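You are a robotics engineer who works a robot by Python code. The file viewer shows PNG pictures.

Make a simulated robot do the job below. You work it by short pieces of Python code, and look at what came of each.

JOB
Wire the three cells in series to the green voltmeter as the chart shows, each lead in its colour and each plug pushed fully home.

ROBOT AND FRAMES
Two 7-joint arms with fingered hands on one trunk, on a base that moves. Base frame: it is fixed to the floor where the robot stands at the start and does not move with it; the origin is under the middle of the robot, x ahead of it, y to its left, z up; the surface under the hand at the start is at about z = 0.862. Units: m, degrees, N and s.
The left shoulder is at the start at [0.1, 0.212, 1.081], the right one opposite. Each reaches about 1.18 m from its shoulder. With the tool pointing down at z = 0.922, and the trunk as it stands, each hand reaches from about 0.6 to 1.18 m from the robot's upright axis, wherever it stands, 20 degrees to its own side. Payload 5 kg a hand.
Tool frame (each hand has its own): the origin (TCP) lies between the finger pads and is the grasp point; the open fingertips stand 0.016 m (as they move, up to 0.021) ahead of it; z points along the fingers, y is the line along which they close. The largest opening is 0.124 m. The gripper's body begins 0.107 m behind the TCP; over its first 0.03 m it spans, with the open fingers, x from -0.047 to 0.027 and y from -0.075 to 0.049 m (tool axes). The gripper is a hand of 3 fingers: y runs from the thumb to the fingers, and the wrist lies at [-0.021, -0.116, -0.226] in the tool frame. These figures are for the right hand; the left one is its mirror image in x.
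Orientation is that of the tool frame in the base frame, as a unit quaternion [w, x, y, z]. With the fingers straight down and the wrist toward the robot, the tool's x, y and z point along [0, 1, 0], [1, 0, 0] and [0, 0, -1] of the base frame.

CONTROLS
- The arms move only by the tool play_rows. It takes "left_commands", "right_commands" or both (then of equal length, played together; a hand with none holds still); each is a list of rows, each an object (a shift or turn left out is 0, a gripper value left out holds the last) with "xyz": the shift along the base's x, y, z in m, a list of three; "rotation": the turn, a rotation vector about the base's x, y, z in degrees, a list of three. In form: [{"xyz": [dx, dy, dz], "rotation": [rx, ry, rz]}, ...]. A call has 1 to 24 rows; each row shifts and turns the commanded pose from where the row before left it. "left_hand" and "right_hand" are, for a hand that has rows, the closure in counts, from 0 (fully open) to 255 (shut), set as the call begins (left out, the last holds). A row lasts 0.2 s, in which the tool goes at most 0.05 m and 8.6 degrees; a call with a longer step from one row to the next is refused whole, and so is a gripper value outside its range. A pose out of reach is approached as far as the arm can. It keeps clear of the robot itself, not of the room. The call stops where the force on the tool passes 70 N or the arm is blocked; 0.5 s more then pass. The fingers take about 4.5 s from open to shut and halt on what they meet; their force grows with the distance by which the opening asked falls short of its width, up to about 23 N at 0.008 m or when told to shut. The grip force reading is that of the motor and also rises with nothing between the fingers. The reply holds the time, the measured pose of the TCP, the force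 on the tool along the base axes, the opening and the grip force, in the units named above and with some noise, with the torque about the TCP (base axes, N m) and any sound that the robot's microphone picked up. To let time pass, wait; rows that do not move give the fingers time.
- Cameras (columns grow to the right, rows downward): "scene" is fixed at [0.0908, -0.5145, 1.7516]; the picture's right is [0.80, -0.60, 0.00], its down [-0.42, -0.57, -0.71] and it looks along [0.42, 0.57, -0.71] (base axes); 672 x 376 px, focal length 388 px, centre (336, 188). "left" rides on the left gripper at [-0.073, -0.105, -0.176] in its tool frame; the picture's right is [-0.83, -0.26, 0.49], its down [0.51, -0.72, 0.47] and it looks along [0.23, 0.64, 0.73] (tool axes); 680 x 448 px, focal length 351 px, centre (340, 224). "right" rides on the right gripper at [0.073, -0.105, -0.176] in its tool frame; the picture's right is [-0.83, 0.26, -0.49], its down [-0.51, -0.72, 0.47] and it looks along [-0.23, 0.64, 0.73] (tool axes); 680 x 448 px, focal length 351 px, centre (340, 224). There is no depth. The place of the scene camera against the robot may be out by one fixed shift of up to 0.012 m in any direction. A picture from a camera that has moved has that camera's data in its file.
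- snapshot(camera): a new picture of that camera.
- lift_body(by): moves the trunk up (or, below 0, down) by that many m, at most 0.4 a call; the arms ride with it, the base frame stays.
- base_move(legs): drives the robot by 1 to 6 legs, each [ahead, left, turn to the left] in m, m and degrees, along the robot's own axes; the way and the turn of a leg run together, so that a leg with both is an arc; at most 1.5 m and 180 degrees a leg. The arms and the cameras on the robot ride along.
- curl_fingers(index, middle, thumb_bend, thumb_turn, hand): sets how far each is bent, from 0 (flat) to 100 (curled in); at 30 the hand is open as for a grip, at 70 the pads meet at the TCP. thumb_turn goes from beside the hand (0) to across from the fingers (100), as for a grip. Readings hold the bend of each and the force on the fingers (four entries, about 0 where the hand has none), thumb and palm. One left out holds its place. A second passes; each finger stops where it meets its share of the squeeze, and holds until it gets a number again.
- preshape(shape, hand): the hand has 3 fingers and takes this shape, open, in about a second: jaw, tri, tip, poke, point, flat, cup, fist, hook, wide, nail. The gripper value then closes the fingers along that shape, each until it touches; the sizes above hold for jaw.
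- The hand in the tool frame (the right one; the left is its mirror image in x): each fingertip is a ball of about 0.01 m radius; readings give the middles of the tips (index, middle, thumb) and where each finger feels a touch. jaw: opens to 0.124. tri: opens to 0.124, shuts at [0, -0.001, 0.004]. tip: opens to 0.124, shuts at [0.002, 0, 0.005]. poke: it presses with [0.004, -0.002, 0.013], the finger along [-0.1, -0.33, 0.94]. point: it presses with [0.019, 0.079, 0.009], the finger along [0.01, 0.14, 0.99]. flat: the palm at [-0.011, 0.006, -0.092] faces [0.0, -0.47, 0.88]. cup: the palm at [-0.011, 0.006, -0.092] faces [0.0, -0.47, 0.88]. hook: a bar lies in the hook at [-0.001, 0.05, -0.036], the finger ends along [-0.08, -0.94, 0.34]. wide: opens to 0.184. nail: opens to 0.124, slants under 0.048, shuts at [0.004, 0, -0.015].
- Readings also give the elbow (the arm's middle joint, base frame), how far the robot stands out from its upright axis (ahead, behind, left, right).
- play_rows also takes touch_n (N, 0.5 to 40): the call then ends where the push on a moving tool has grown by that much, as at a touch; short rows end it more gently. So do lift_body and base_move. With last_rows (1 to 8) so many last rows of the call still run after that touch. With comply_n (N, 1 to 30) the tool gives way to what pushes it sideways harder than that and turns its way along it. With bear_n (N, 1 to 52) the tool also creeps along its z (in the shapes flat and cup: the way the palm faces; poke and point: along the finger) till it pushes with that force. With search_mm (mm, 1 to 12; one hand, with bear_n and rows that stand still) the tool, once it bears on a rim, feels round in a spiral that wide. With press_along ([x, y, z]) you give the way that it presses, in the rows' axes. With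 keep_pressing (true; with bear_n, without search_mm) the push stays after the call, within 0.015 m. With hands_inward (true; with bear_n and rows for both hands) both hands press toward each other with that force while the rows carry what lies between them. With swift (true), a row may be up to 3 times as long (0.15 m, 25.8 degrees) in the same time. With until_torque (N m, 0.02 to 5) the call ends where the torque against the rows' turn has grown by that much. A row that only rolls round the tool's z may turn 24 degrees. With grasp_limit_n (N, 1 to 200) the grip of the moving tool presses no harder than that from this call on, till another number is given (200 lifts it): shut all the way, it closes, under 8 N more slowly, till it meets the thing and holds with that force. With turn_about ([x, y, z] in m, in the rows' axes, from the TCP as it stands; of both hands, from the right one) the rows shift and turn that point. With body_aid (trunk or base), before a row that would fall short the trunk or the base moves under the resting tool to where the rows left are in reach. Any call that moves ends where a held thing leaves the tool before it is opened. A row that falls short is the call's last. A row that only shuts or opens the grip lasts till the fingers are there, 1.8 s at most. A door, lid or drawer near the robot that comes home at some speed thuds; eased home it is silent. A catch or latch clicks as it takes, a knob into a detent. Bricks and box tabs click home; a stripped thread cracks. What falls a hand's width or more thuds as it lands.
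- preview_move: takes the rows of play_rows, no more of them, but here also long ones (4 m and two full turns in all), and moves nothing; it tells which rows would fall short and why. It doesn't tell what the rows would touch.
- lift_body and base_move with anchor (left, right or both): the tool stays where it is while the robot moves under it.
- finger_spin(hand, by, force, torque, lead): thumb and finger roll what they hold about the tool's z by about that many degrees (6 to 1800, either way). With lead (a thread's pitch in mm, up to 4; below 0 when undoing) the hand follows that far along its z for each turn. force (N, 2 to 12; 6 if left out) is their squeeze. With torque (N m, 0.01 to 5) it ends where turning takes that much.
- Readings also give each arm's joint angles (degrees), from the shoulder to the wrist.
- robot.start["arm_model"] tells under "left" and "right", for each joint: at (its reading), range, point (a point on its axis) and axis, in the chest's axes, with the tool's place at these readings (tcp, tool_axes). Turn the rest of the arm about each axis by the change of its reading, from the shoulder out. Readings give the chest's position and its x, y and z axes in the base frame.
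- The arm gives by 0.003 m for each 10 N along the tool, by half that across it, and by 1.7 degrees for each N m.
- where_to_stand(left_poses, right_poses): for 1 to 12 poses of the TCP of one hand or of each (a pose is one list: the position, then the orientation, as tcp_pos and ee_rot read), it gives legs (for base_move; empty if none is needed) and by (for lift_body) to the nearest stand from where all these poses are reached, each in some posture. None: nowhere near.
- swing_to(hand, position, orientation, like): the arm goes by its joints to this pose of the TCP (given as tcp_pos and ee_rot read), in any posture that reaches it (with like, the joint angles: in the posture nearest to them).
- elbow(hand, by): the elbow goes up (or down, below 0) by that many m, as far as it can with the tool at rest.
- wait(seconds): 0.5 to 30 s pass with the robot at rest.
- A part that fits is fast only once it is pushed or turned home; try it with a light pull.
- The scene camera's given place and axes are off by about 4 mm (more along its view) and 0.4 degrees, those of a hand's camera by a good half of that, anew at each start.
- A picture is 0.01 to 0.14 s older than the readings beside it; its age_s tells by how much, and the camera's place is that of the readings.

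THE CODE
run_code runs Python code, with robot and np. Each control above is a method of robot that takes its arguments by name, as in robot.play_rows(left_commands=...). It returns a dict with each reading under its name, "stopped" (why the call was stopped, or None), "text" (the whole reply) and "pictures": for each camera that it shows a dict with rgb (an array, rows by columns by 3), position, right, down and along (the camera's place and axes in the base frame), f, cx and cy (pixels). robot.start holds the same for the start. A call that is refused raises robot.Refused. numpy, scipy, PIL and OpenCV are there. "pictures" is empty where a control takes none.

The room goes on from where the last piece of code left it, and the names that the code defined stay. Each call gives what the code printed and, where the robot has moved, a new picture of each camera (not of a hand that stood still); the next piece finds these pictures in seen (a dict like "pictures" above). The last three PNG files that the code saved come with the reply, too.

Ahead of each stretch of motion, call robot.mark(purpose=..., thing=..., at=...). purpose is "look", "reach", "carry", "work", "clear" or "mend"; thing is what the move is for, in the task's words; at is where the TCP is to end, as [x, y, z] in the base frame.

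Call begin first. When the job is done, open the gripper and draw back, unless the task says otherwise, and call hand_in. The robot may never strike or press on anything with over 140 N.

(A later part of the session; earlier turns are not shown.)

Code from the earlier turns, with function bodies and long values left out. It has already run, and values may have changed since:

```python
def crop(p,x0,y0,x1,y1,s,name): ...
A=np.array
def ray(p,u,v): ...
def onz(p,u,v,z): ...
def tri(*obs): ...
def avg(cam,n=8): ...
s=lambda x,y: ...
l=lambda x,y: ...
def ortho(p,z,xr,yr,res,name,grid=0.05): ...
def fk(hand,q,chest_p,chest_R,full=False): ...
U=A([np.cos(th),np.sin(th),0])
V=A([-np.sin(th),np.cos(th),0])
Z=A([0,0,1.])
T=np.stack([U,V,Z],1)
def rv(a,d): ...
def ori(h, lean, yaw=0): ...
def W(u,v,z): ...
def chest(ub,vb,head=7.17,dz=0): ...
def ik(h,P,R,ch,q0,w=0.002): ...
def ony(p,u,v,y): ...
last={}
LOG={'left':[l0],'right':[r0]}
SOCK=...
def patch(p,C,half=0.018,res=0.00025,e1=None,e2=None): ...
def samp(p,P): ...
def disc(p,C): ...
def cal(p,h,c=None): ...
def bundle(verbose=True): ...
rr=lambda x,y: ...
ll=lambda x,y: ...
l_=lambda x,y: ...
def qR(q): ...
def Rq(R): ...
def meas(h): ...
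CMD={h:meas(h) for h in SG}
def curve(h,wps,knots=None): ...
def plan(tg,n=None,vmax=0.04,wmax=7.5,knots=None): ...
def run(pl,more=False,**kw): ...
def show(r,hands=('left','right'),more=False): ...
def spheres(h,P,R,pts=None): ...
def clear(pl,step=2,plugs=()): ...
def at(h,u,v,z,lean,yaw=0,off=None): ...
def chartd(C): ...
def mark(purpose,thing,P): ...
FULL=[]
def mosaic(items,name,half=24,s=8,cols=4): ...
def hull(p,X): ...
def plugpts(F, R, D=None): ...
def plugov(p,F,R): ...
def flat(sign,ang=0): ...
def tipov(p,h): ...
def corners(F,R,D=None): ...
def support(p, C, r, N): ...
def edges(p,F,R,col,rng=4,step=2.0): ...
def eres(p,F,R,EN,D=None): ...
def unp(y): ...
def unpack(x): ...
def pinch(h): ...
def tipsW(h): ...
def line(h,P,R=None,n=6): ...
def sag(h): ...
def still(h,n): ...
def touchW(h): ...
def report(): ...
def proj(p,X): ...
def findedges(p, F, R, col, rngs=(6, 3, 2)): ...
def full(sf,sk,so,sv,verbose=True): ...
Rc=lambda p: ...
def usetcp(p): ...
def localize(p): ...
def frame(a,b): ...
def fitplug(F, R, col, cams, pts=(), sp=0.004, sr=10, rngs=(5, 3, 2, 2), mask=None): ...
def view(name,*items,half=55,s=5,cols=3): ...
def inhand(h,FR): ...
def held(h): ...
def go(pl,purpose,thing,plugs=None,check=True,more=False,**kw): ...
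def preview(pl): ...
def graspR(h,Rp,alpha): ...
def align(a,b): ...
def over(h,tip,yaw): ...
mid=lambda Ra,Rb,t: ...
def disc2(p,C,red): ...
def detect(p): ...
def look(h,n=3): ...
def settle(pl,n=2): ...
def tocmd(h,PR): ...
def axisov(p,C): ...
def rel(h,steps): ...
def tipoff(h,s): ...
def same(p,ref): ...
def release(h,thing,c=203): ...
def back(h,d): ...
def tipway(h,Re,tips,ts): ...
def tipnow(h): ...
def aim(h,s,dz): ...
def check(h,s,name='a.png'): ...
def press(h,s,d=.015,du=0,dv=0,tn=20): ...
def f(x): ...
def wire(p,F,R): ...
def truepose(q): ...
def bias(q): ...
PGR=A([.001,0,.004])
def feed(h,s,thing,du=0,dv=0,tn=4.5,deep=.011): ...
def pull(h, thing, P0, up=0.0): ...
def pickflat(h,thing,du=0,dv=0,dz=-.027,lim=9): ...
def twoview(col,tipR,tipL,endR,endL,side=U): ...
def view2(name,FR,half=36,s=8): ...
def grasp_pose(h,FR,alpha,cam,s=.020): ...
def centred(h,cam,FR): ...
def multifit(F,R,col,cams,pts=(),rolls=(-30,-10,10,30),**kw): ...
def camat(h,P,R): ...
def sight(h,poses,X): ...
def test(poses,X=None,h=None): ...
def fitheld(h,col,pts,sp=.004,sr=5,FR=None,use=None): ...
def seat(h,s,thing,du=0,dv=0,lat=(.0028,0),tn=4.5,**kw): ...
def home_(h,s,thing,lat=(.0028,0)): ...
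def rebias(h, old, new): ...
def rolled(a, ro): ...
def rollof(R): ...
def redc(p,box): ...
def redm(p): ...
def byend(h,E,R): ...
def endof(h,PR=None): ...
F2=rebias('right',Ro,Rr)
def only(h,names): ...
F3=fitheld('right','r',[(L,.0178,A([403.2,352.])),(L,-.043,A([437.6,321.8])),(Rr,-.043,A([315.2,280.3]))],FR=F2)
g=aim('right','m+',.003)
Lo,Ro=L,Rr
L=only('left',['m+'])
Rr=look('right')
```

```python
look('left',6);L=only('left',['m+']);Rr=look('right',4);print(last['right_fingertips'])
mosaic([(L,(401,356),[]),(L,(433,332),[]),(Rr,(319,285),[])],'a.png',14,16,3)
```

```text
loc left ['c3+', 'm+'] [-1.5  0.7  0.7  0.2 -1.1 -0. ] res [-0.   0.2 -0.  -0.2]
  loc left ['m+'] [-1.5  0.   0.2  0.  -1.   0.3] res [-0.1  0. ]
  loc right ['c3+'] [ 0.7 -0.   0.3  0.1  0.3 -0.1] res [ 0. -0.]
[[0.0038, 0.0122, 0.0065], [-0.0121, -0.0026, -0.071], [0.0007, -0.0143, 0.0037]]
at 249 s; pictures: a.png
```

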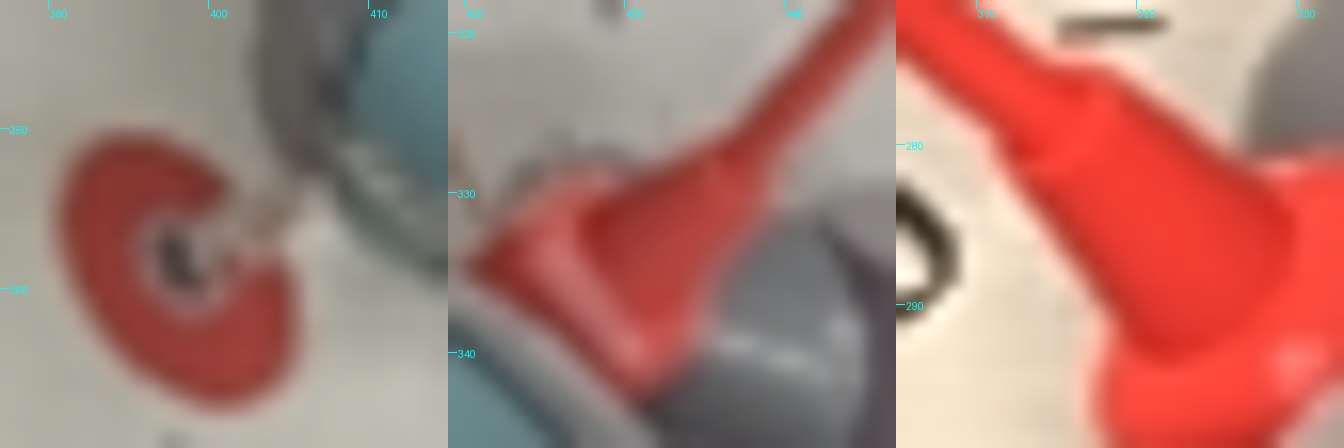

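```python
F3=fitheld('right','r',[(L,.0178,A([399.3,358.4])),(L,-.043,A([436.9,328.2])),(Rr,-.043,A([314.9,278.3]))],FR=rebias('right',Ro,Rr))
o=tipoff('right','m+');print(o)
if np.abs(o[:2]).max()<2:
    r=seat('right','m+','red lead',lat=(.0015,-.002));print(FULL)
    look('left');L=only('left',[]);Rr=look('right');mosaic([(L,(405,352),[])],'a.png',40,9,1)
```

```text
axis [-0.029  0.048 -0.998] [11, 26]
  tips in plug frame mm [[-23.8, 10.7, 3.0], [-22.7, -16.1, 3.1]]
[-1.7  0.7  3.8]
t 251.6 stopped: stopped in row 11 (right hand): the force on the tool changed by as much as was asked; the commanded pose now lies on the row's line, as far along as the tool got
  right uvz [0.6926 0.239  0.9239] F [-0.5  0.1  0.8] w 0.0032 gf 15.7 ff [16.9, 0.0, 0.0, 0.0, 16.7, 0.0] q [106.  29. -71.  99.  13. -73. 144.]
    bend [66.0, 100.0, 69.0, 100.0] tips [[0.0038, 0.0122, 0.0065], [-0.0121, -0.0026, -0.071], [0.0007, -0.0143, 0.0037]]
  * stopped in row 11 (right hand) the force on the tool changed by as much as was asked; the commanded pose now lies on the row's line, as far along as the tool got
  err right [ 0.1 -0.2  2.3] [-0.26 -0.26 -0.07]
tip [ 0.5  1.  -6.2]
t 255.2 stopped: None
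  right uvz [0.692  0.24   0.9111] F [-0.1  1.7 16.7] w 0.0033 gf 16.3 ff [17.6, 0.0, 0.0, 0.0, 19.4, 0.0] q [104.  29. -70.  99.  12. -71. 145.]
    bend [67.0, 100.0, 68.0, 100.0] tips [[0.004, 0.0119, 0.0056], [-0.0121, -0.0026, -0.071], [0.0028, -0.0136, 0.0043]]
  * heard snap
  err right [-2.2  3.   9.5] [ 0.28 -0.33  0.4 ]
tip [  0.    2.2 -18.9]
t 256.9 stopped: None
  right uvz [0.6922 0.2399 0.9121] F [-2.1  2.3 -0.9] w 0.0035 gf 15.7 ff [15.1, 0.1, 0.1, 0.0, 17.7, 0.1] q [105.  29. -71.  99.  13. -72. 145.]
  err right [-0.9  1.5 -2.3] [0.   0.37 0.1 ]
rise mm [ 0.2 -0.1  1. ]
['c2-', 'c1+', 'c3-', 'c2+', 'm+']
  loc left ['c3+'] [-1.6  0.1  0.  -0.1 -0.9  0.1] res [-0.1  0. ]
  loc right ['c3+'] [ 0.6 -0.3  0.4  0.2  0.3 -0. ] res [ 0. -0.]
at 257 s; pictures: scene, right, a.png
```

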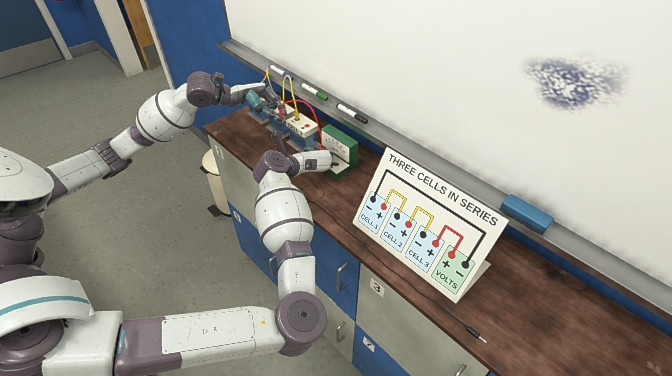

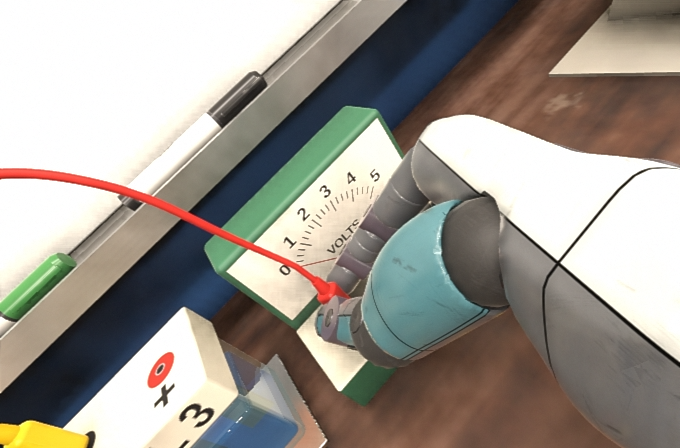

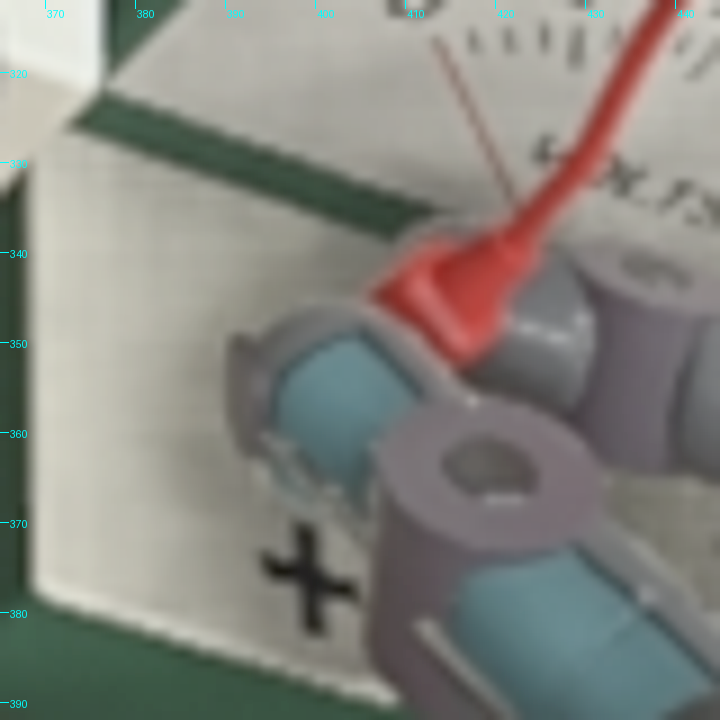

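```python
print(last['right_mean force'])
if last['right_mean force'][2]>-2.2:
    P=meas('right')[0];mark('work','red lead',P);r=run(settle({'right':rel('right',[(-.0003,.0004,.0006)]*2)},3));print(r['right_mean force'],((meas('right')[0]-P)@T*1e3).round(1))
r=release('right','red lead',209)
for yw in (70,80,90):
    hl=over('left',SOCK['c3+']+.011*Z,yw)
    for (u,v,z,ln,y2) in [(.62,.14,.97,45,10),(.62,.15,.98,55,0),(.60,.12,.96,35,0)]:
        hr=at('right',u,v,z,ln,y2,PGR);print('---',yw,u,v,z,ln,y2)
        test({'left':hl,'right':hr},SOCK['c3+']+.008*Z,'right')
```

```text
[-2.13, 1.72, -0.64]
t 258.0 stopped: None
  right uvz [0.694  0.2413 0.9138] F [-2.6  0.7 -3.3] w 0.0035 gf 16.3 ff [14.8, 0.0, 0.0, 0.0, 16.8, 0.0] q [105.  28. -71.  99.  13. -72. 144.]
  err right [ 1.5  2.  -1.8] [0.06 0.54 0.14]
[-2.24, 0.03, -4.39] [1.9 1.4 1.7]
t 260.8 stopped: None
  right uvz [0.694  0.2413 0.9139] F [-0.3  0.4 -0.4] w 0.0242 gf 0.0 ff [0.0, 0.0, 0.0, 0.1, 0.0, 0.0] q [105.  28. -70.  99.  13. -72. 145.]
  err right [ 1.5  2.  -1.7] [-0.05  0.35  0.19]
--- 70 0.62 0.14 0.97 45 10
  clr ('left', 'cells') 0.037 idx 0
  clr ('left', 'c3-') 0.013 idx 0
  clr hh 0.134 fore0.0 cam 0
  q {'left': [87.0, 7.0, -24.0, 98.0, -15.0, -95.0, 107.0], 'right': [105.0, 45.0, -56.0, 100.0, 64.0, -57.0, 74.0]}
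  sight [150. 226.] dist 0.37 el 29 az 50 (np.float64(0.0189), 'left', 'th')
--- 70 0.62 0.15 0.98 55 0
  clr ('left', 'cells') 0.037 idx 0
  clr ('left', 'c3-') 0.013 idx 0
  clr hh 0.145 th2 idx 0
  q {'left': [87.0, 7.0, -24.0, 98.0, -15.0, -95.0, 107.0], 'right': [102.0, 44.0, -52.0, 95.0, 82.0, -48.0, 57.0]}
  sight [214. 230.] dist 0.39 el 27 az 56 (np.float64(0.0198), 'left', 'th')
--- 70 0.6 0.12 0.96 35 0
  clr ('left', 'cells') 0.037 idx 0
  clr ('left', 'c3-') 0.013 idx 0
  clr hh 0.141 fore0.0 cam 0
  q {'left': [87.0, 7.0, -24.0, 98.0, -15.0, -95.0, 107.0], 'right': [108.0, 46.0, -57.0, 98.0, 72.0, -62.0, 57.0]}
  sight [153. 150.] dist 0.38 el 29 az 50 (np.float64(0.0193), 'left', 'th')
--- 80 0.62 0.14 0.97 45 10
  clr ('left', 'cells') 0.037 idx 0
  clr ('left', 'c3-') 0.015 idx 0
  clr hh 0.095 fore0.0 cam 0
  q {'left': [87.0, -1.0, -20.0, 94.0, -30.0, -97.0, 106.0], 'right': [105.0, 45.0, -56.0, 100.0, 64.0, -57.0, 74.0]}
  sight [150. 226.] dist 0.37 el 29 az 50 (np.float64(0.0202), 'left', 'th')
--- 80 0.62 0.15 0.98 55 0
  clr ('left', 'cells') 0.037 idx 0
  clr ('left', 'c3-') 0.015 idx 0
  clr hh 0.124 wrist th 0
  q {'left': [87.0, -1.0, -20.0, 94.0, -30.0, -97.0, 106.0], 'right': [102.0, 44.0, -52.0, 95.0, 82.0, -48.0, 57.0]}
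  sight [214. 230.] dist 0.39 el 27 az 56 (np.float64(0.0209), 'left', 'th')
--- 80 0.6 0.12 0.96 35 0
  clr ('left', 'cells') 0.037 idx 0
  clr ('left', 'c3-') 0.015 idx 0
  clr hh 0.102 fore0.0 cam 0
  q {'left': [87.0, -1.0, -20.0, 94.0, -30.0, -97.0, 106.0], 'right': [108.0, 46.0, -57.0, 98.0, 72.0, -62.0, 57.0]}
  sight [153. 150.] dist 0.38 el 29 az 50 (np.float64(0.0207), 'left', 'th')
--- 90 0.62 0.14 0.97 45 10
  clr ('left', 'cells') 0.037 idx 0
  clr ('left', 'c3-') 0.017 idx 0
  clr hh 0.059 fore0.0 cam 0
  q {'left': [88.0, -6.0, -19.0, 89.0, -41.0, -101.0, 111.0], 'right': [105.0, 45.0, -56.0, 100.0, 64.0, -57.0, 74.0]}
  sight [150. 226.] dist 0.37 el 29 az 50 (np.float64(0.0207), 'left', 'th2')
--- 90 0.62 0.15 0.98 55 0
  clr ('left', 'cells') 0.037 idx 0
  clr ('left', 'c3-') 0.017 idx 0
  clr hh 0.096 fore0.0 cam 0
  q {'left': [88.0, -6.0, -19.0, 89.0, -41.0, -101.0, 111.0], 'right': [102.0, 44.0, -52.0, 95.0, 82.0, -48.0, 57.0]}
  sight [214. 230.] dist 0.39 el 27 az 56 (np.float64(0.0223), 'left', 'th')
--- 90 0.6 0.12 0.96 35 0
  clr ('left', 'cells') 0.037 idx 0
  clr ('left', 'c3-') 0.017 idx 0
  clr hh 0.066 fore0.0 cam 0
  q {'left': [88.0, -6.0, -19.0, 89.0, -41.0, -101.0, 111.0], 'right': [108.0, 46.0, -57.0, 98.0, 72.0, -62.0, 57.0]}
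  sight [153. 150.] dist 0.38 el 29 az 50 (np.float64(0.0217), 'left', 'th2')
at 261 s; pictures: scene, right
```

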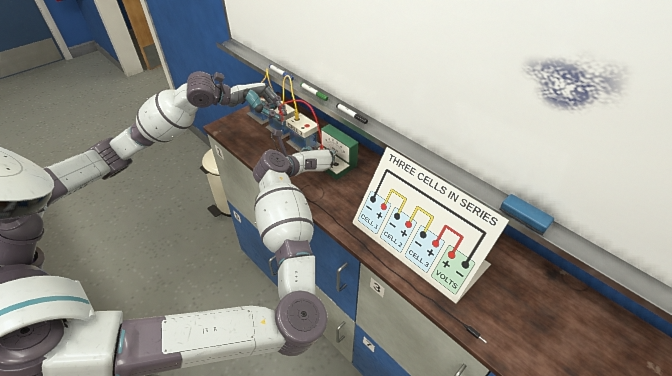

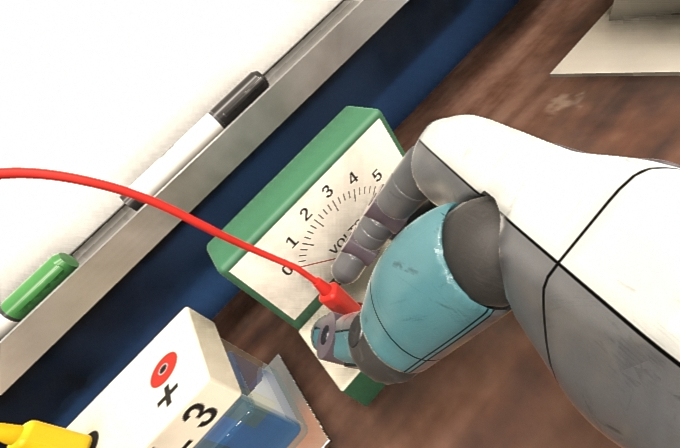

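```python
hl=over('left',SOCK['c3+']+.010*Z,72);hr=at('right',.61,.14,.975,48,5,PGR)
t0=tipnow('left')-sag('left');ks=[.22,.72,1.]
wl=tipway('left',hl[1],[t0+W(.002,-.003,0),W(.668,.338,.974),SOCK['c3+']+.010*Z],[.1,.85,1])
b=back('right',.035)
pl=plan({'left':wl,'right':[b,hr]},vmax=.025,wmax=6.5,knots={'left':ks,'right':[.22,1]})
r=go(settle(pl,2),'carry','red lead',more=True)
Lo,Ro=L,Rr;L=look('left');Rr=look('right');F2=held('left');view2('a.png',F2,45,6);crop(Rr,0,0,680,448,1.6,'r.png')
```

```text
clr ('right', 'deck') 0.011 idx 0
  clr ('right', 'face') 0.013 idx 0
  clr ('right', 'm+') -0.001 th 0
  clr hh 0.113 th th2 0
  clr ('left', 'c3-') 0.013 idx 19
  clr ('left', 'cells') 0.036 idx 16
  q {'left': [86.0, 3.0, -21.0, 97.0, -20.0, -95.0, 104.0], 'right': [101.0, 44.0, -50.0, 99.0, 70.0, -56.0, 66.0]}
19 rows; ['every row is in reach']
t 264.8 stopped: None
  left uvz [0.7102 0.333  1.0084] F [0.4 0.3 0. ] w 0.0106 gf 13.2 ff [10.3, 0.0, 0.0, 0.0, 10.2, 0.1] q [ 97.  20. -42.  97.  -0. -99. 126.]
    bend [68.0, 100.0, 66.0, 100.0] tips [[-0.0031, 0.0124, 0.0051], [0.0131, -0.0029, -0.0708], [-0.0008, -0.0146, 0.004]]
  right uvz [0.6092 0.1383 0.9757] F [ 0.5 -0.2  0.5] w 0.0239 gf 0.1 ff [0.1, 0.1, 0.1, 0.0, 0.1, 0.0] q [118.  50. -76. 100.  78. -42.  72.]
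    bend [62.0, 93.0, 63.0, 100.0] tips [[0.0023, 0.0217, 0.0046], [-0.0133, -0.0042, -0.0575], [-0.0001, -0.0218, 0.0043]]
  * left joints allow a turn about the tool's z of [360.0, -40.0]
  err left [-0.2 -1.1  0.9] [-0.06 -0.05  0.25]
  err right [-0.5  2.  -1.2] [-0.13  0.34  0.1 ]
  loc left ['c1-', 'c1+'] [-0.6  0.5 -0.2 -0.2 -0.5 -0.1] res [ 0.  -0.1 -0.1  0.1]
  loc right ['c2+', 'c3+', 'm+'] [ 1.6 -0.1 -0.6  0.1  0.  -0.5] res [-0.2  0.   0.1  0.   0.1 -0.1]
at 265 s; pictures: scene, right, left, a.png, r.png
```

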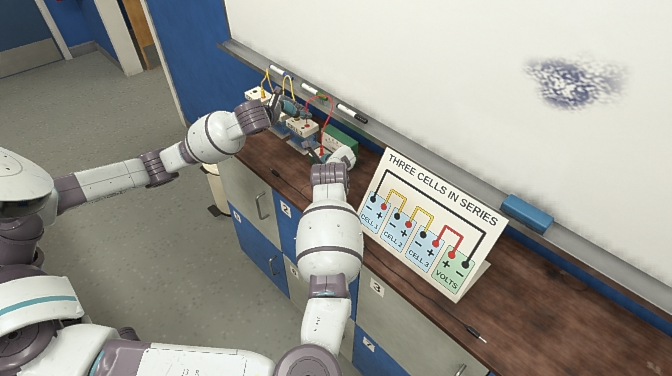

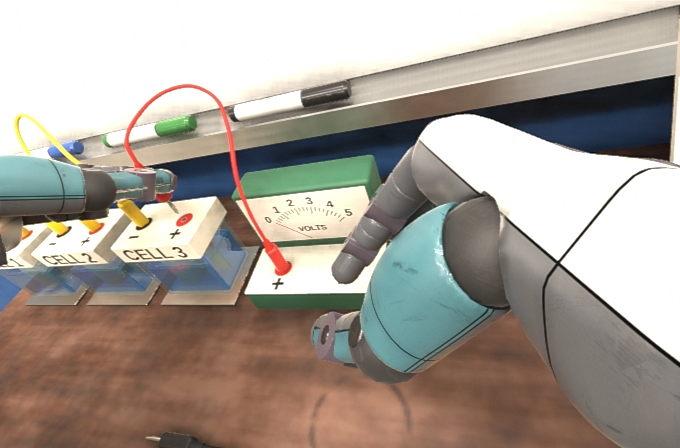

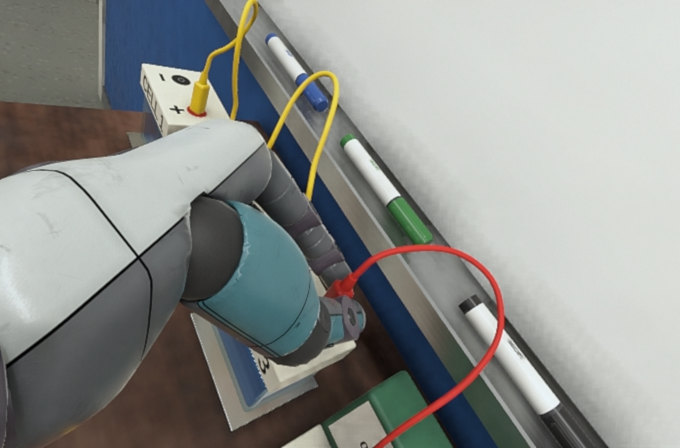

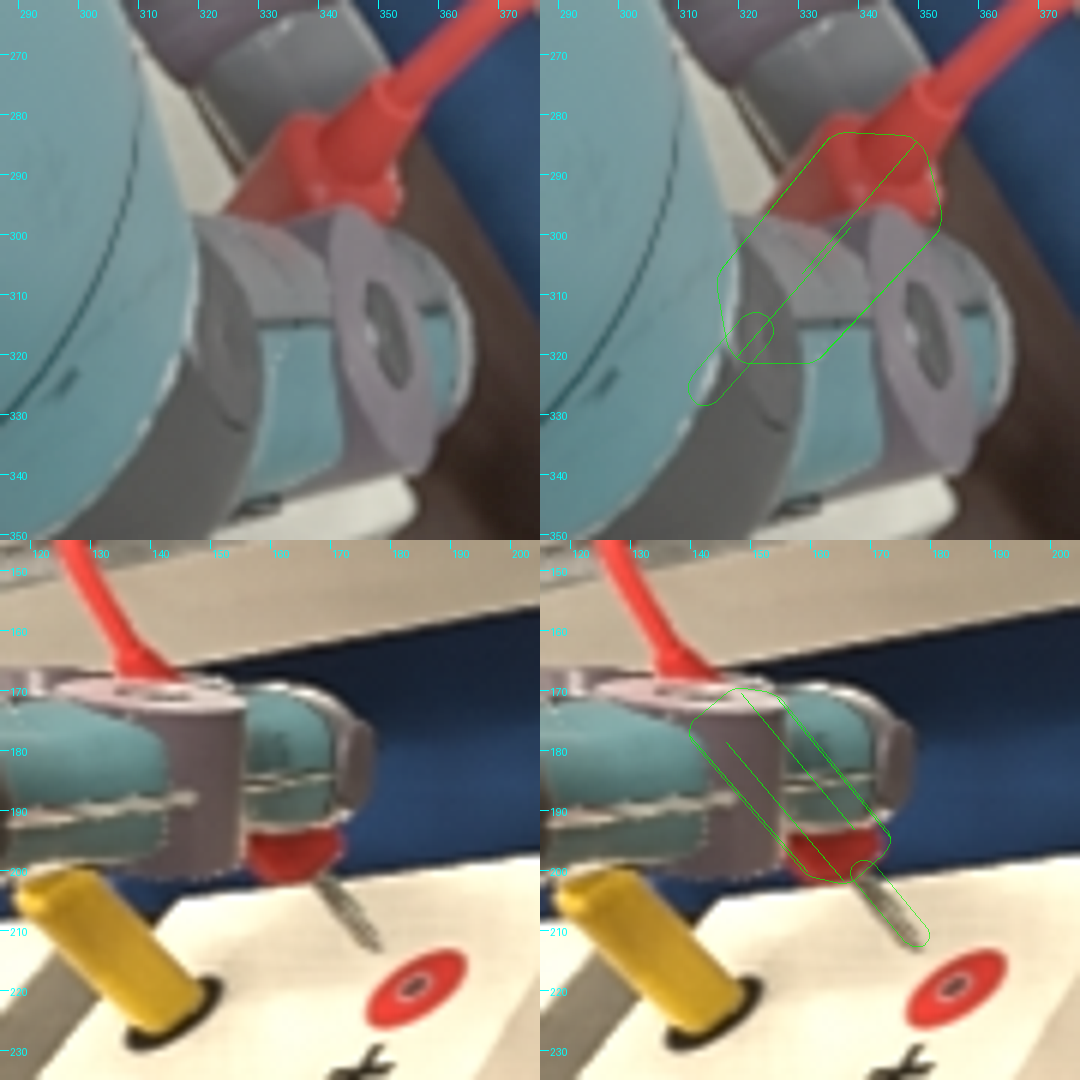

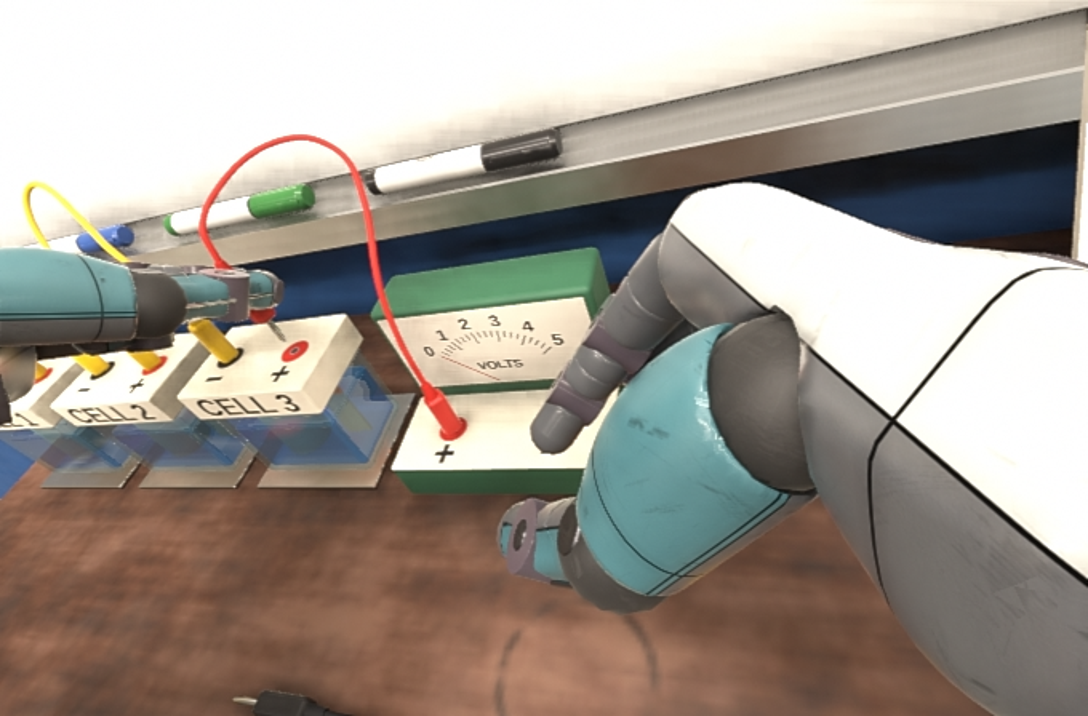

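```python
print(tri((L,353,276.5),(Rr,136.5,164))[0]@T,tri((L,353,276.5),(Rr,136.5,164))[1],SOCK['c3+']@T,bias(L)@T)
F3=fitheld('left','r',[(Rr,.0178,A([178.3,213.3])),(L,-.043,A([353,276.5])),(Rr,-.043,A([136.5,164]))]);print(tipoff('left','c3+'));view2('b.png',F3,40,6)
g=aim('left','c3+',.003)
r=go(settle({'left':line('left',*g,3)},2),'carry','red lead',check=False)
Lo,Ro=L,Rr;L=look('left');Rr=look('right');check('left','c3+');print(((rebias('left',Lo,L)[0]-held('left')[0])@T*1e3).round(1))
```

```text
[0.7139 0.3347 1.0264] [array([-0.6,  0.1]), array([ 0.1, -0.4])] [0.7129 0.3328 0.9556] [-0.0005  0.0012  0.0001]
  axis [-0.041 -0.044 -0.998] [18, 14]
  tips in plug frame mm [[-23.7, 12.3, 2.2], [-22.5, -14.7, 0.7]]
[-1.6 -1.4 11. ]
t 265.8 stopped: None
  left uvz [0.71   0.3339 1.0011] F [0.4 0.2 0.5] w 0.0106 gf 12.8 ff [10.3, 0.1, 0.0, 0.0, 10.3, 0.0] q [ 96.  21. -44.  98.  -3. -97. 126.]
  * left joints allow a turn about the tool's z of [360.0, -60.0]
  err left [-0.3  0.2  1.7] [-0.17 -0.07  0.28]
  loc left ['c1-', 'c1+'] [-0.2  0.5 -0.2 -0.1 -0.3 -0. ] res [ 0.  -0.2 -0.   0.2]
  loc right ['c3+', 'm+'] [ 1.  -0.1 -0.1  0.1  0.6 -0.3] res [-0.1  0.   0.1 -0. ]
tip off [-0.   1.3  3.8]
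[ 0.6 -0.9 -0.9]
at 266 s; pictures: scene, left, b.png, a.png
```

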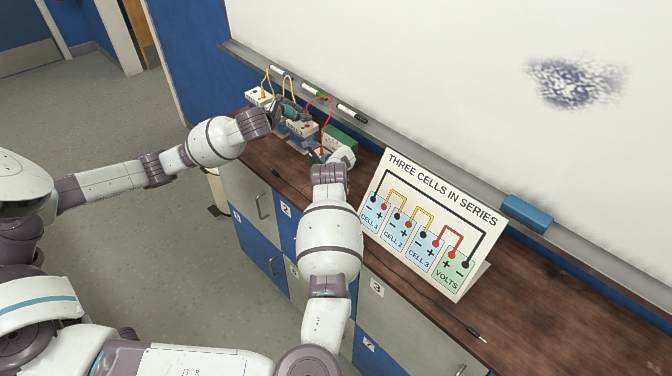

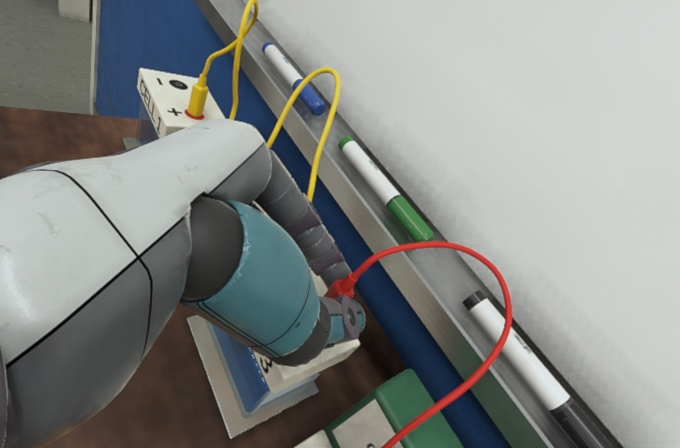

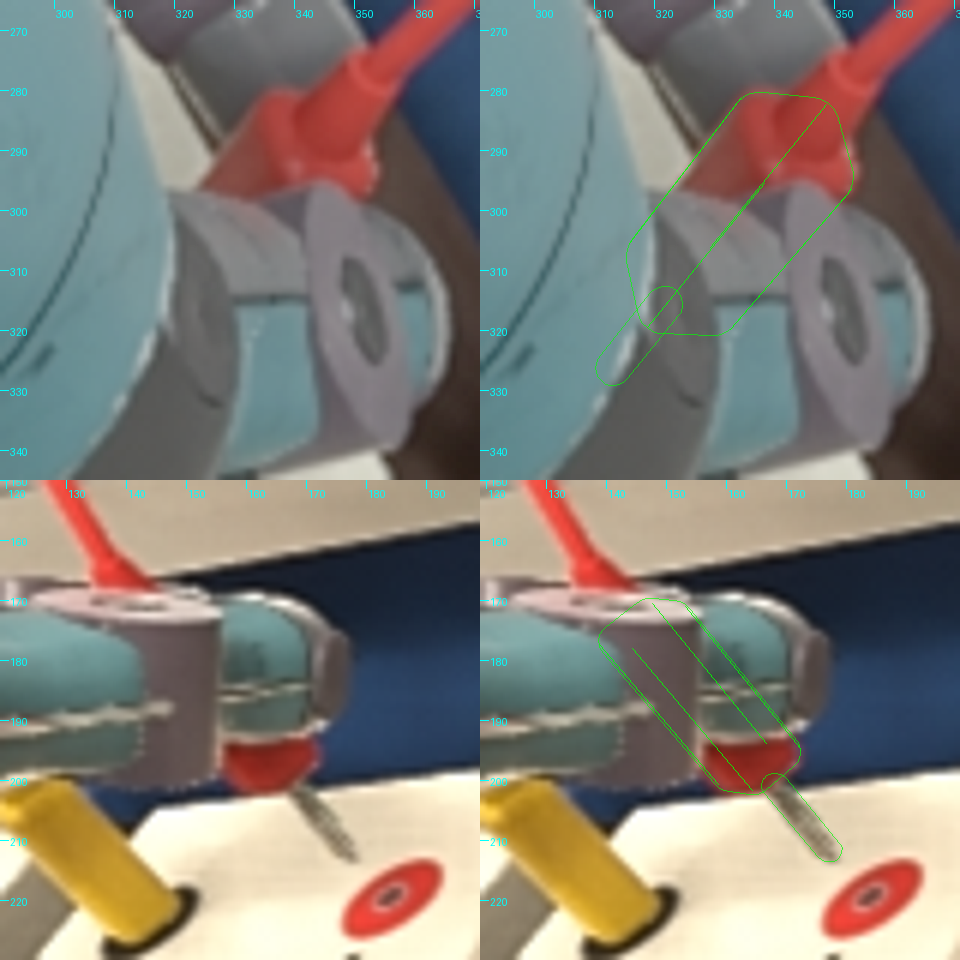

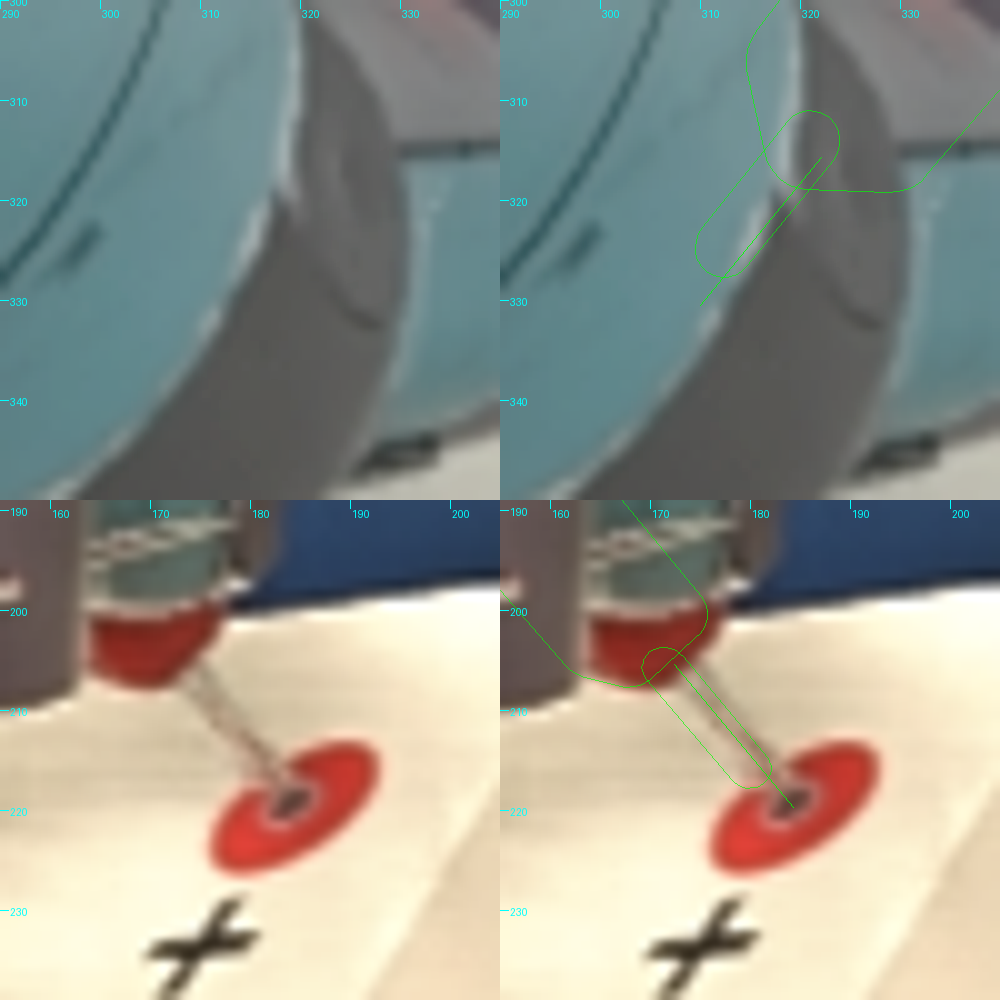

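```python
F3=fitheld('left','r',[(Rr,.0178,A([183.4,217.7])),(L,-.043,A([353,276.5]))],FR=rebias('left',Lo,L),sp=.001,sr=1.5)
o=tipoff('left','c3+');print(o)
if np.abs(o[:2]).max()<2:
    r=seat('left','c3+','red lead',lat=(.0014,.002));print(FULL,last.get('left_mean force'))
    L=look('left');Rr=look('right');mosaic([(Rr,(175,205),[]),(L,(335,295),[])],'a.png',40,7,2)
```

```text
axis [ 0.004 -0.013 -1.   ] [20, 11]
  tips in plug frame mm [[-23.9, 12.2, 1.8], [-22.4, -14.8, 0.5]]
[ 1.1 -0.   2.8]
t 267.8 stopped: stopped in row 7 (left hand): the force on the tool changed by as much as was asked; the commanded pose now lies on the row's line, as far along as the tool got
  left uvz [0.7066 0.3339 0.9983] F [0.3 0.1 1. ] w 0.0106 gf 13.2 ff [10.7, 0.1, 0.0, 0.1, 10.5, 0.0] q [ 96.  21. -44.  98.  -4. -98. 126.]
    bend [68.0, 100.0, 66.0, 100.0] tips [[-0.0031, 0.0124, 0.0051], [0.0131, -0.0029, -0.0708], [-0.0008, -0.0146, 0.004]]
  * left joints allow a turn about the tool's z of [360.0, -60.0]
  * stopped in row 7 (left hand) the force on the tool changed by as much as was asked; the commanded pose now lies on the row's line, as far along as the tool got
  err left [-2.6  0.3 12.7] [-0.17 -0.07  0.28]
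tip [-2.3  0.  -0. ]
NOT IN
['c2-', 'c1+', 'c3-', 'c2+', 'm+'] [-0.08, 0.09, -0.15]
  loc left ['c1-', 'c1+'] [ 0.2  0.5  0.1 -0.3  0.2  0.1] res [ 0.1 -0.1 -0.1  0.2]
  loc right ['c3+', 'm+'] [ 1.1 -0.  -0.1  0.1  0.7 -0.3] res [-0.1  0.   0.1 -0. ]
at 268 s; pictures: scene, left, a.png
```

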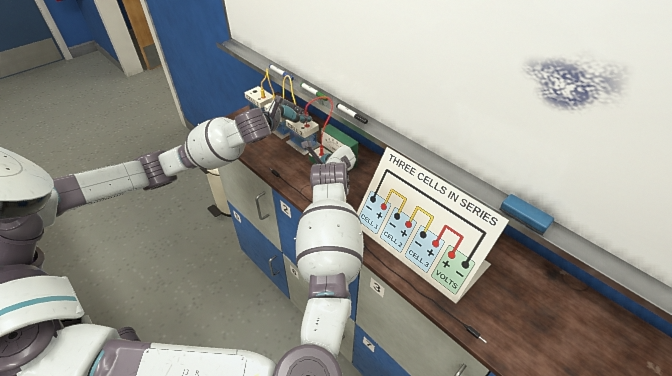

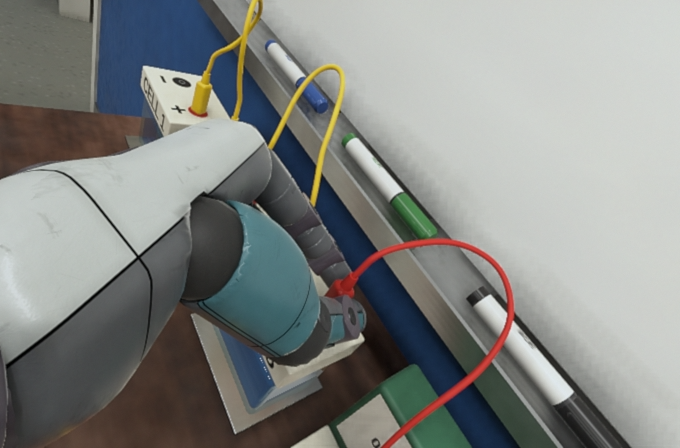

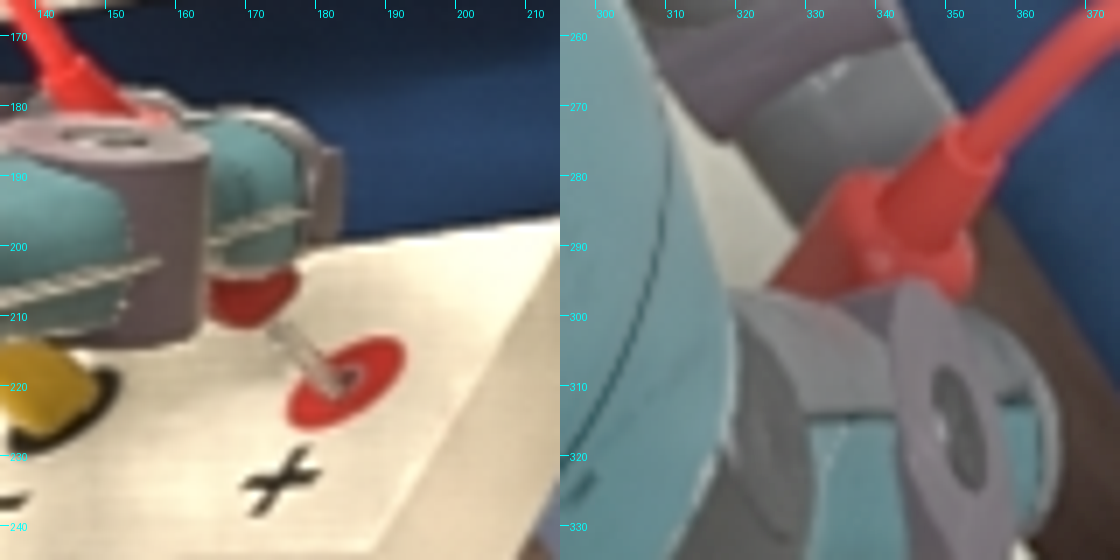

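```python
print(((onz(Rr,183.3,221.8,SOCK['c3+'][2])-SOCK['c3+'])@T*1e3).round(1))
mark('work','red lead',meas('left')[0]+W(.002,0,0))
r=run(settle({'left':rel('left',[(.0006,0,.001),(.0012,0,0)])},1));print(tipoff('left','c3+'))
L=look('left');Rr=look('right');check('left','c3+')
```

```text
[-3.  -0.5  0. ]
t 268.4 stopped: None
  left uvz [0.7095 0.3327 0.9977] F [ 0.2 -0.9 -0.1] w 0.0106 gf 13.3 ff [10.5, 0.0, 0.1, 0.0, 10.6, 0.1] q [ 96.  21. -44.  98.  -4. -97. 126.]
  * left joints allow a turn about the tool's z of [360.0, -60.0]
  err left [ 1.1 -1.2 -1.6] [0. 0. 0.]
[ 0.5 -1.2 -0.6]
  loc left ['c1-', 'c1+'] [-0.4  0.1 -0.3  0.1 -0.3  0.1] res [ 0.1 -0.2 -0.1  0.1]
  loc right ['c3+', 'm+'] [ 0.8  0.  -0.3  0.1  0.3 -0.5] res [-0.1  0.1  0.2 -0.1]
tip off [ 0.5 -1.2 -0.6]
at 268 s; pictures: scene, a.png
```

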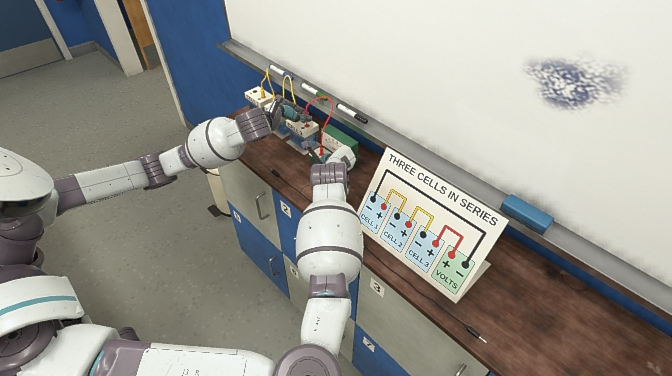

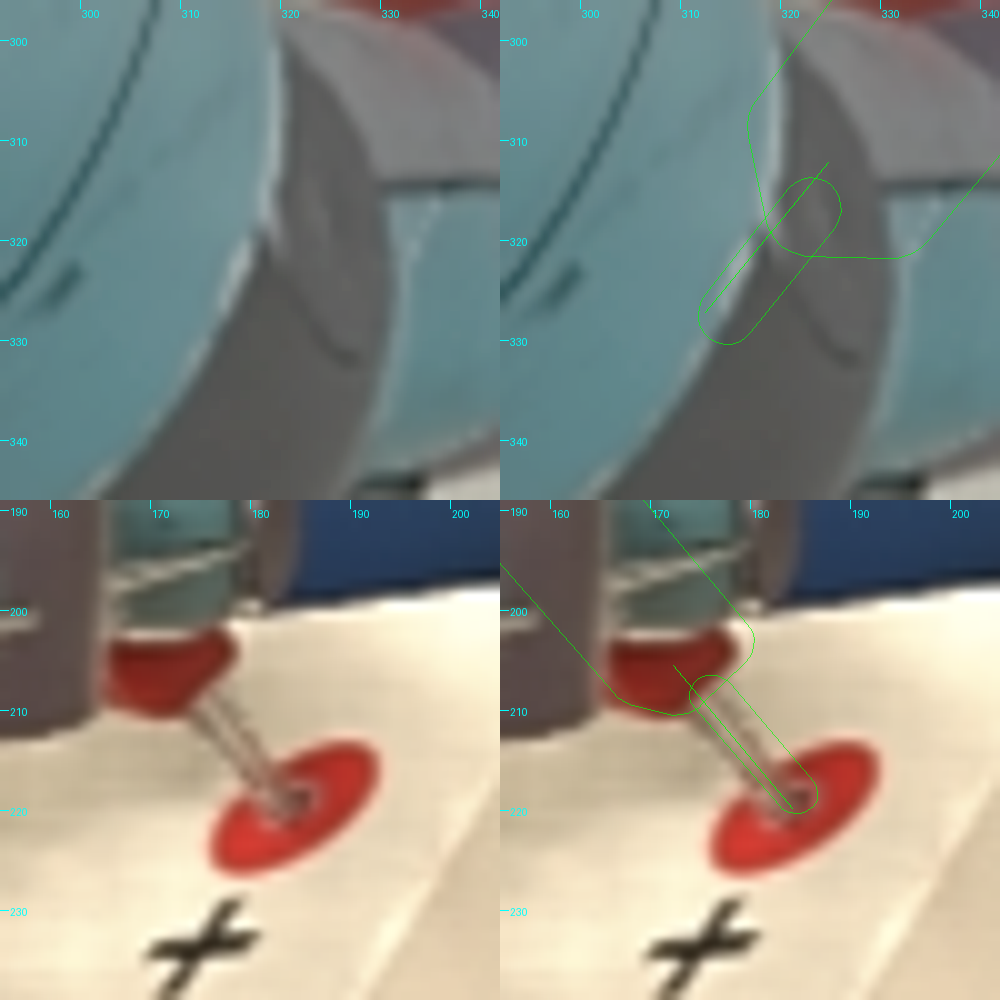

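```python
def pullmore(h,thing):
    if last[h+'_mean force'][2]>-2.0:
        P=meas(h)[0];mark('work',thing,P);r=run(settle({h:rel(h,[(0,0,.0005)]*2)},3));print(r[h+'_mean force'],((meas(h)[0]-P)@T*1e3).round(1))
def home_(h,s,thing,lat=(.0028,0)):
    P0=CMD[h][0].copy()
    r=press(h,s,.0285+tipoff(h,s)[2]*1e-3,*lat,tn=18)
    if r.get('heard'):
        r=pull(h,thing,P0+W(*lat,0)*.3,.003+.00025*max(0,r.get(h+'_mean force',r[h+'_contact_force'])[2]-13));FULL.append(s);print('pull',r[h+'_mean force']);pullmore(h,thing)
    return r
mark('work','red lead',meas('left')[0]-.018*Z)
r=run({'left':rel('left',[(.0004,.0002,-.001)]*3+[(.0001,.0001,-.0015)]*5)},True,touch_n=4.5);print(tipoff('left','c3+'))
if tipoff('left','c3+')[2]<-5:
    r=home_('left','c3+','red lead',lat=(.0018,.002));print(FULL)
L=look('left');Rr=look('right');mosaic([(Rr,(175,205),[]),(L,(335,295),[])],'a.png',40,7,2)
```

```text
t 269.9 stopped: stopped in row 5 (left hand): the force on the tool changed by as much as was asked; the commanded pose now lies on the row's line, as far along as the tool got
  left uvz [0.7101 0.3333 0.997 ] F [-0.1 -1.1  1.5] w 0.0106 gf 13.1 ff [10.6, 0.0, 0.1, 0.0, 10.7, 0.0] q [ 96.  21. -44.  98.  -4. -97. 126.]
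    bend [68.0, 100.0, 66.0, 100.0] tips [[-0.0031, 0.0124, 0.0051], [0.0131, -0.0029, -0.0708], [-0.0019, -0.015, 0.0027]]
  * left joints allow a turn about the tool's z of [360.0, -60.0]
  * stopped in row 5 (left hand) the force on the tool changed by as much as was asked; the commanded pose now lies on the row's line, as far along as the tool got
  err left [ 0.  -1.7  8.2] [0. 0. 0.]
[ 1.2 -0.6 -1.3]
  loc left ['c1-', 'c1+'] [-0.3  0.3 -0.2  0.  -0.2  0.1] res [ 0.1 -0.2 -0.1  0.2]
  loc right ['c3+', 'm+'] [ 1.  -0.1 -0.   0.1  0.6 -0.4] res [-0.1  0.1  0.1 -0.1]
at 270 s; pictures: scene, a.png
```

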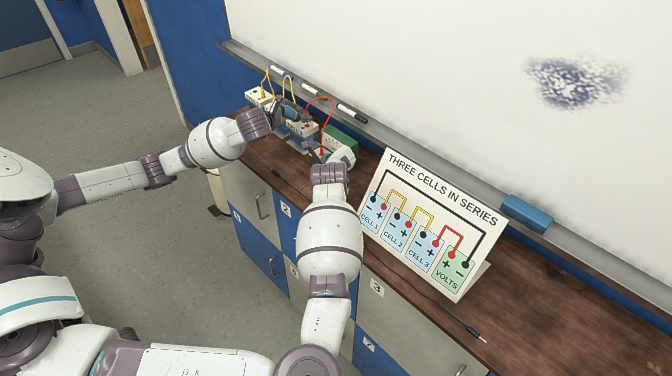

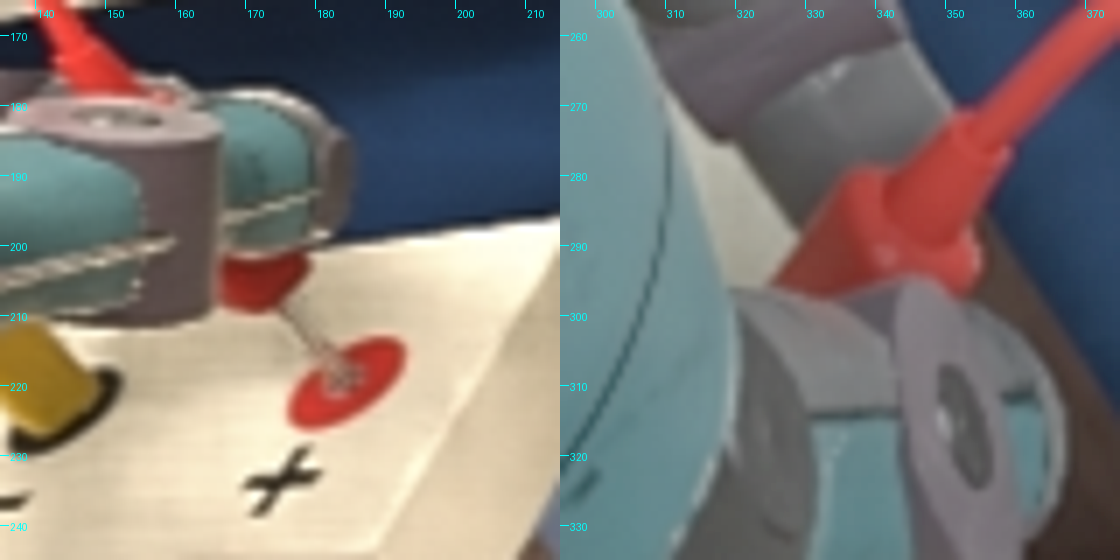

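```python
Rr=look('right',10);Rs_=[detect(p) for p in LOG['right'][-5:-2]]
def ring(p,C,r_): a=np.linspace(0,2*np.pi,24);return proj(p,C+r_*(np.cos(a)[:,None]*U+np.sin(a)[:,None]*V))
C=SOCK['c3+'];c0=proj(Rr,C);print(c0,[(proj(Rr,C+.001*d)-c0).round(2) for d in (U,V,Z)])
R5=LOG['right'][-6]
mosaic([(p,(179,214),[]) for p in [R5]+Rs_+[Rr]]+[(Rr,(179,214),[ring(Rr,C,.002),ring(Rr,C,.008)]+axisov(Rr,C))],'a.png',16,13,3)
```

```text
loc right ['c3+', 'm+'] [ 1.  -0.1 -0.   0.1  0.6 -0.3] res [-0.1  0.   0.1 -0.1]
  loc right ['c3+', 'm+'] [ 1.  -0.1 -0.1  0.1  0.6 -0.3] res [-0.1  0.   0.1 -0. ]
  loc right ['c3+', 'm+'] [ 1.1 -0.  -0.1  0.1  0.7 -0.3] res [-0.1  0.   0.1 -0. ]
  loc right ['c3+', 'm+'] [ 0.8  0.  -0.3  0.1  0.3 -0.5] res [-0.1  0.1  0.2 -0.1]
[184.482  219.7105] [array([ 0.47, -0.7 ]), array([-0.78,  0.07]), array([-0.58, -0.69])]
at 270 s; pictures: a.png
```

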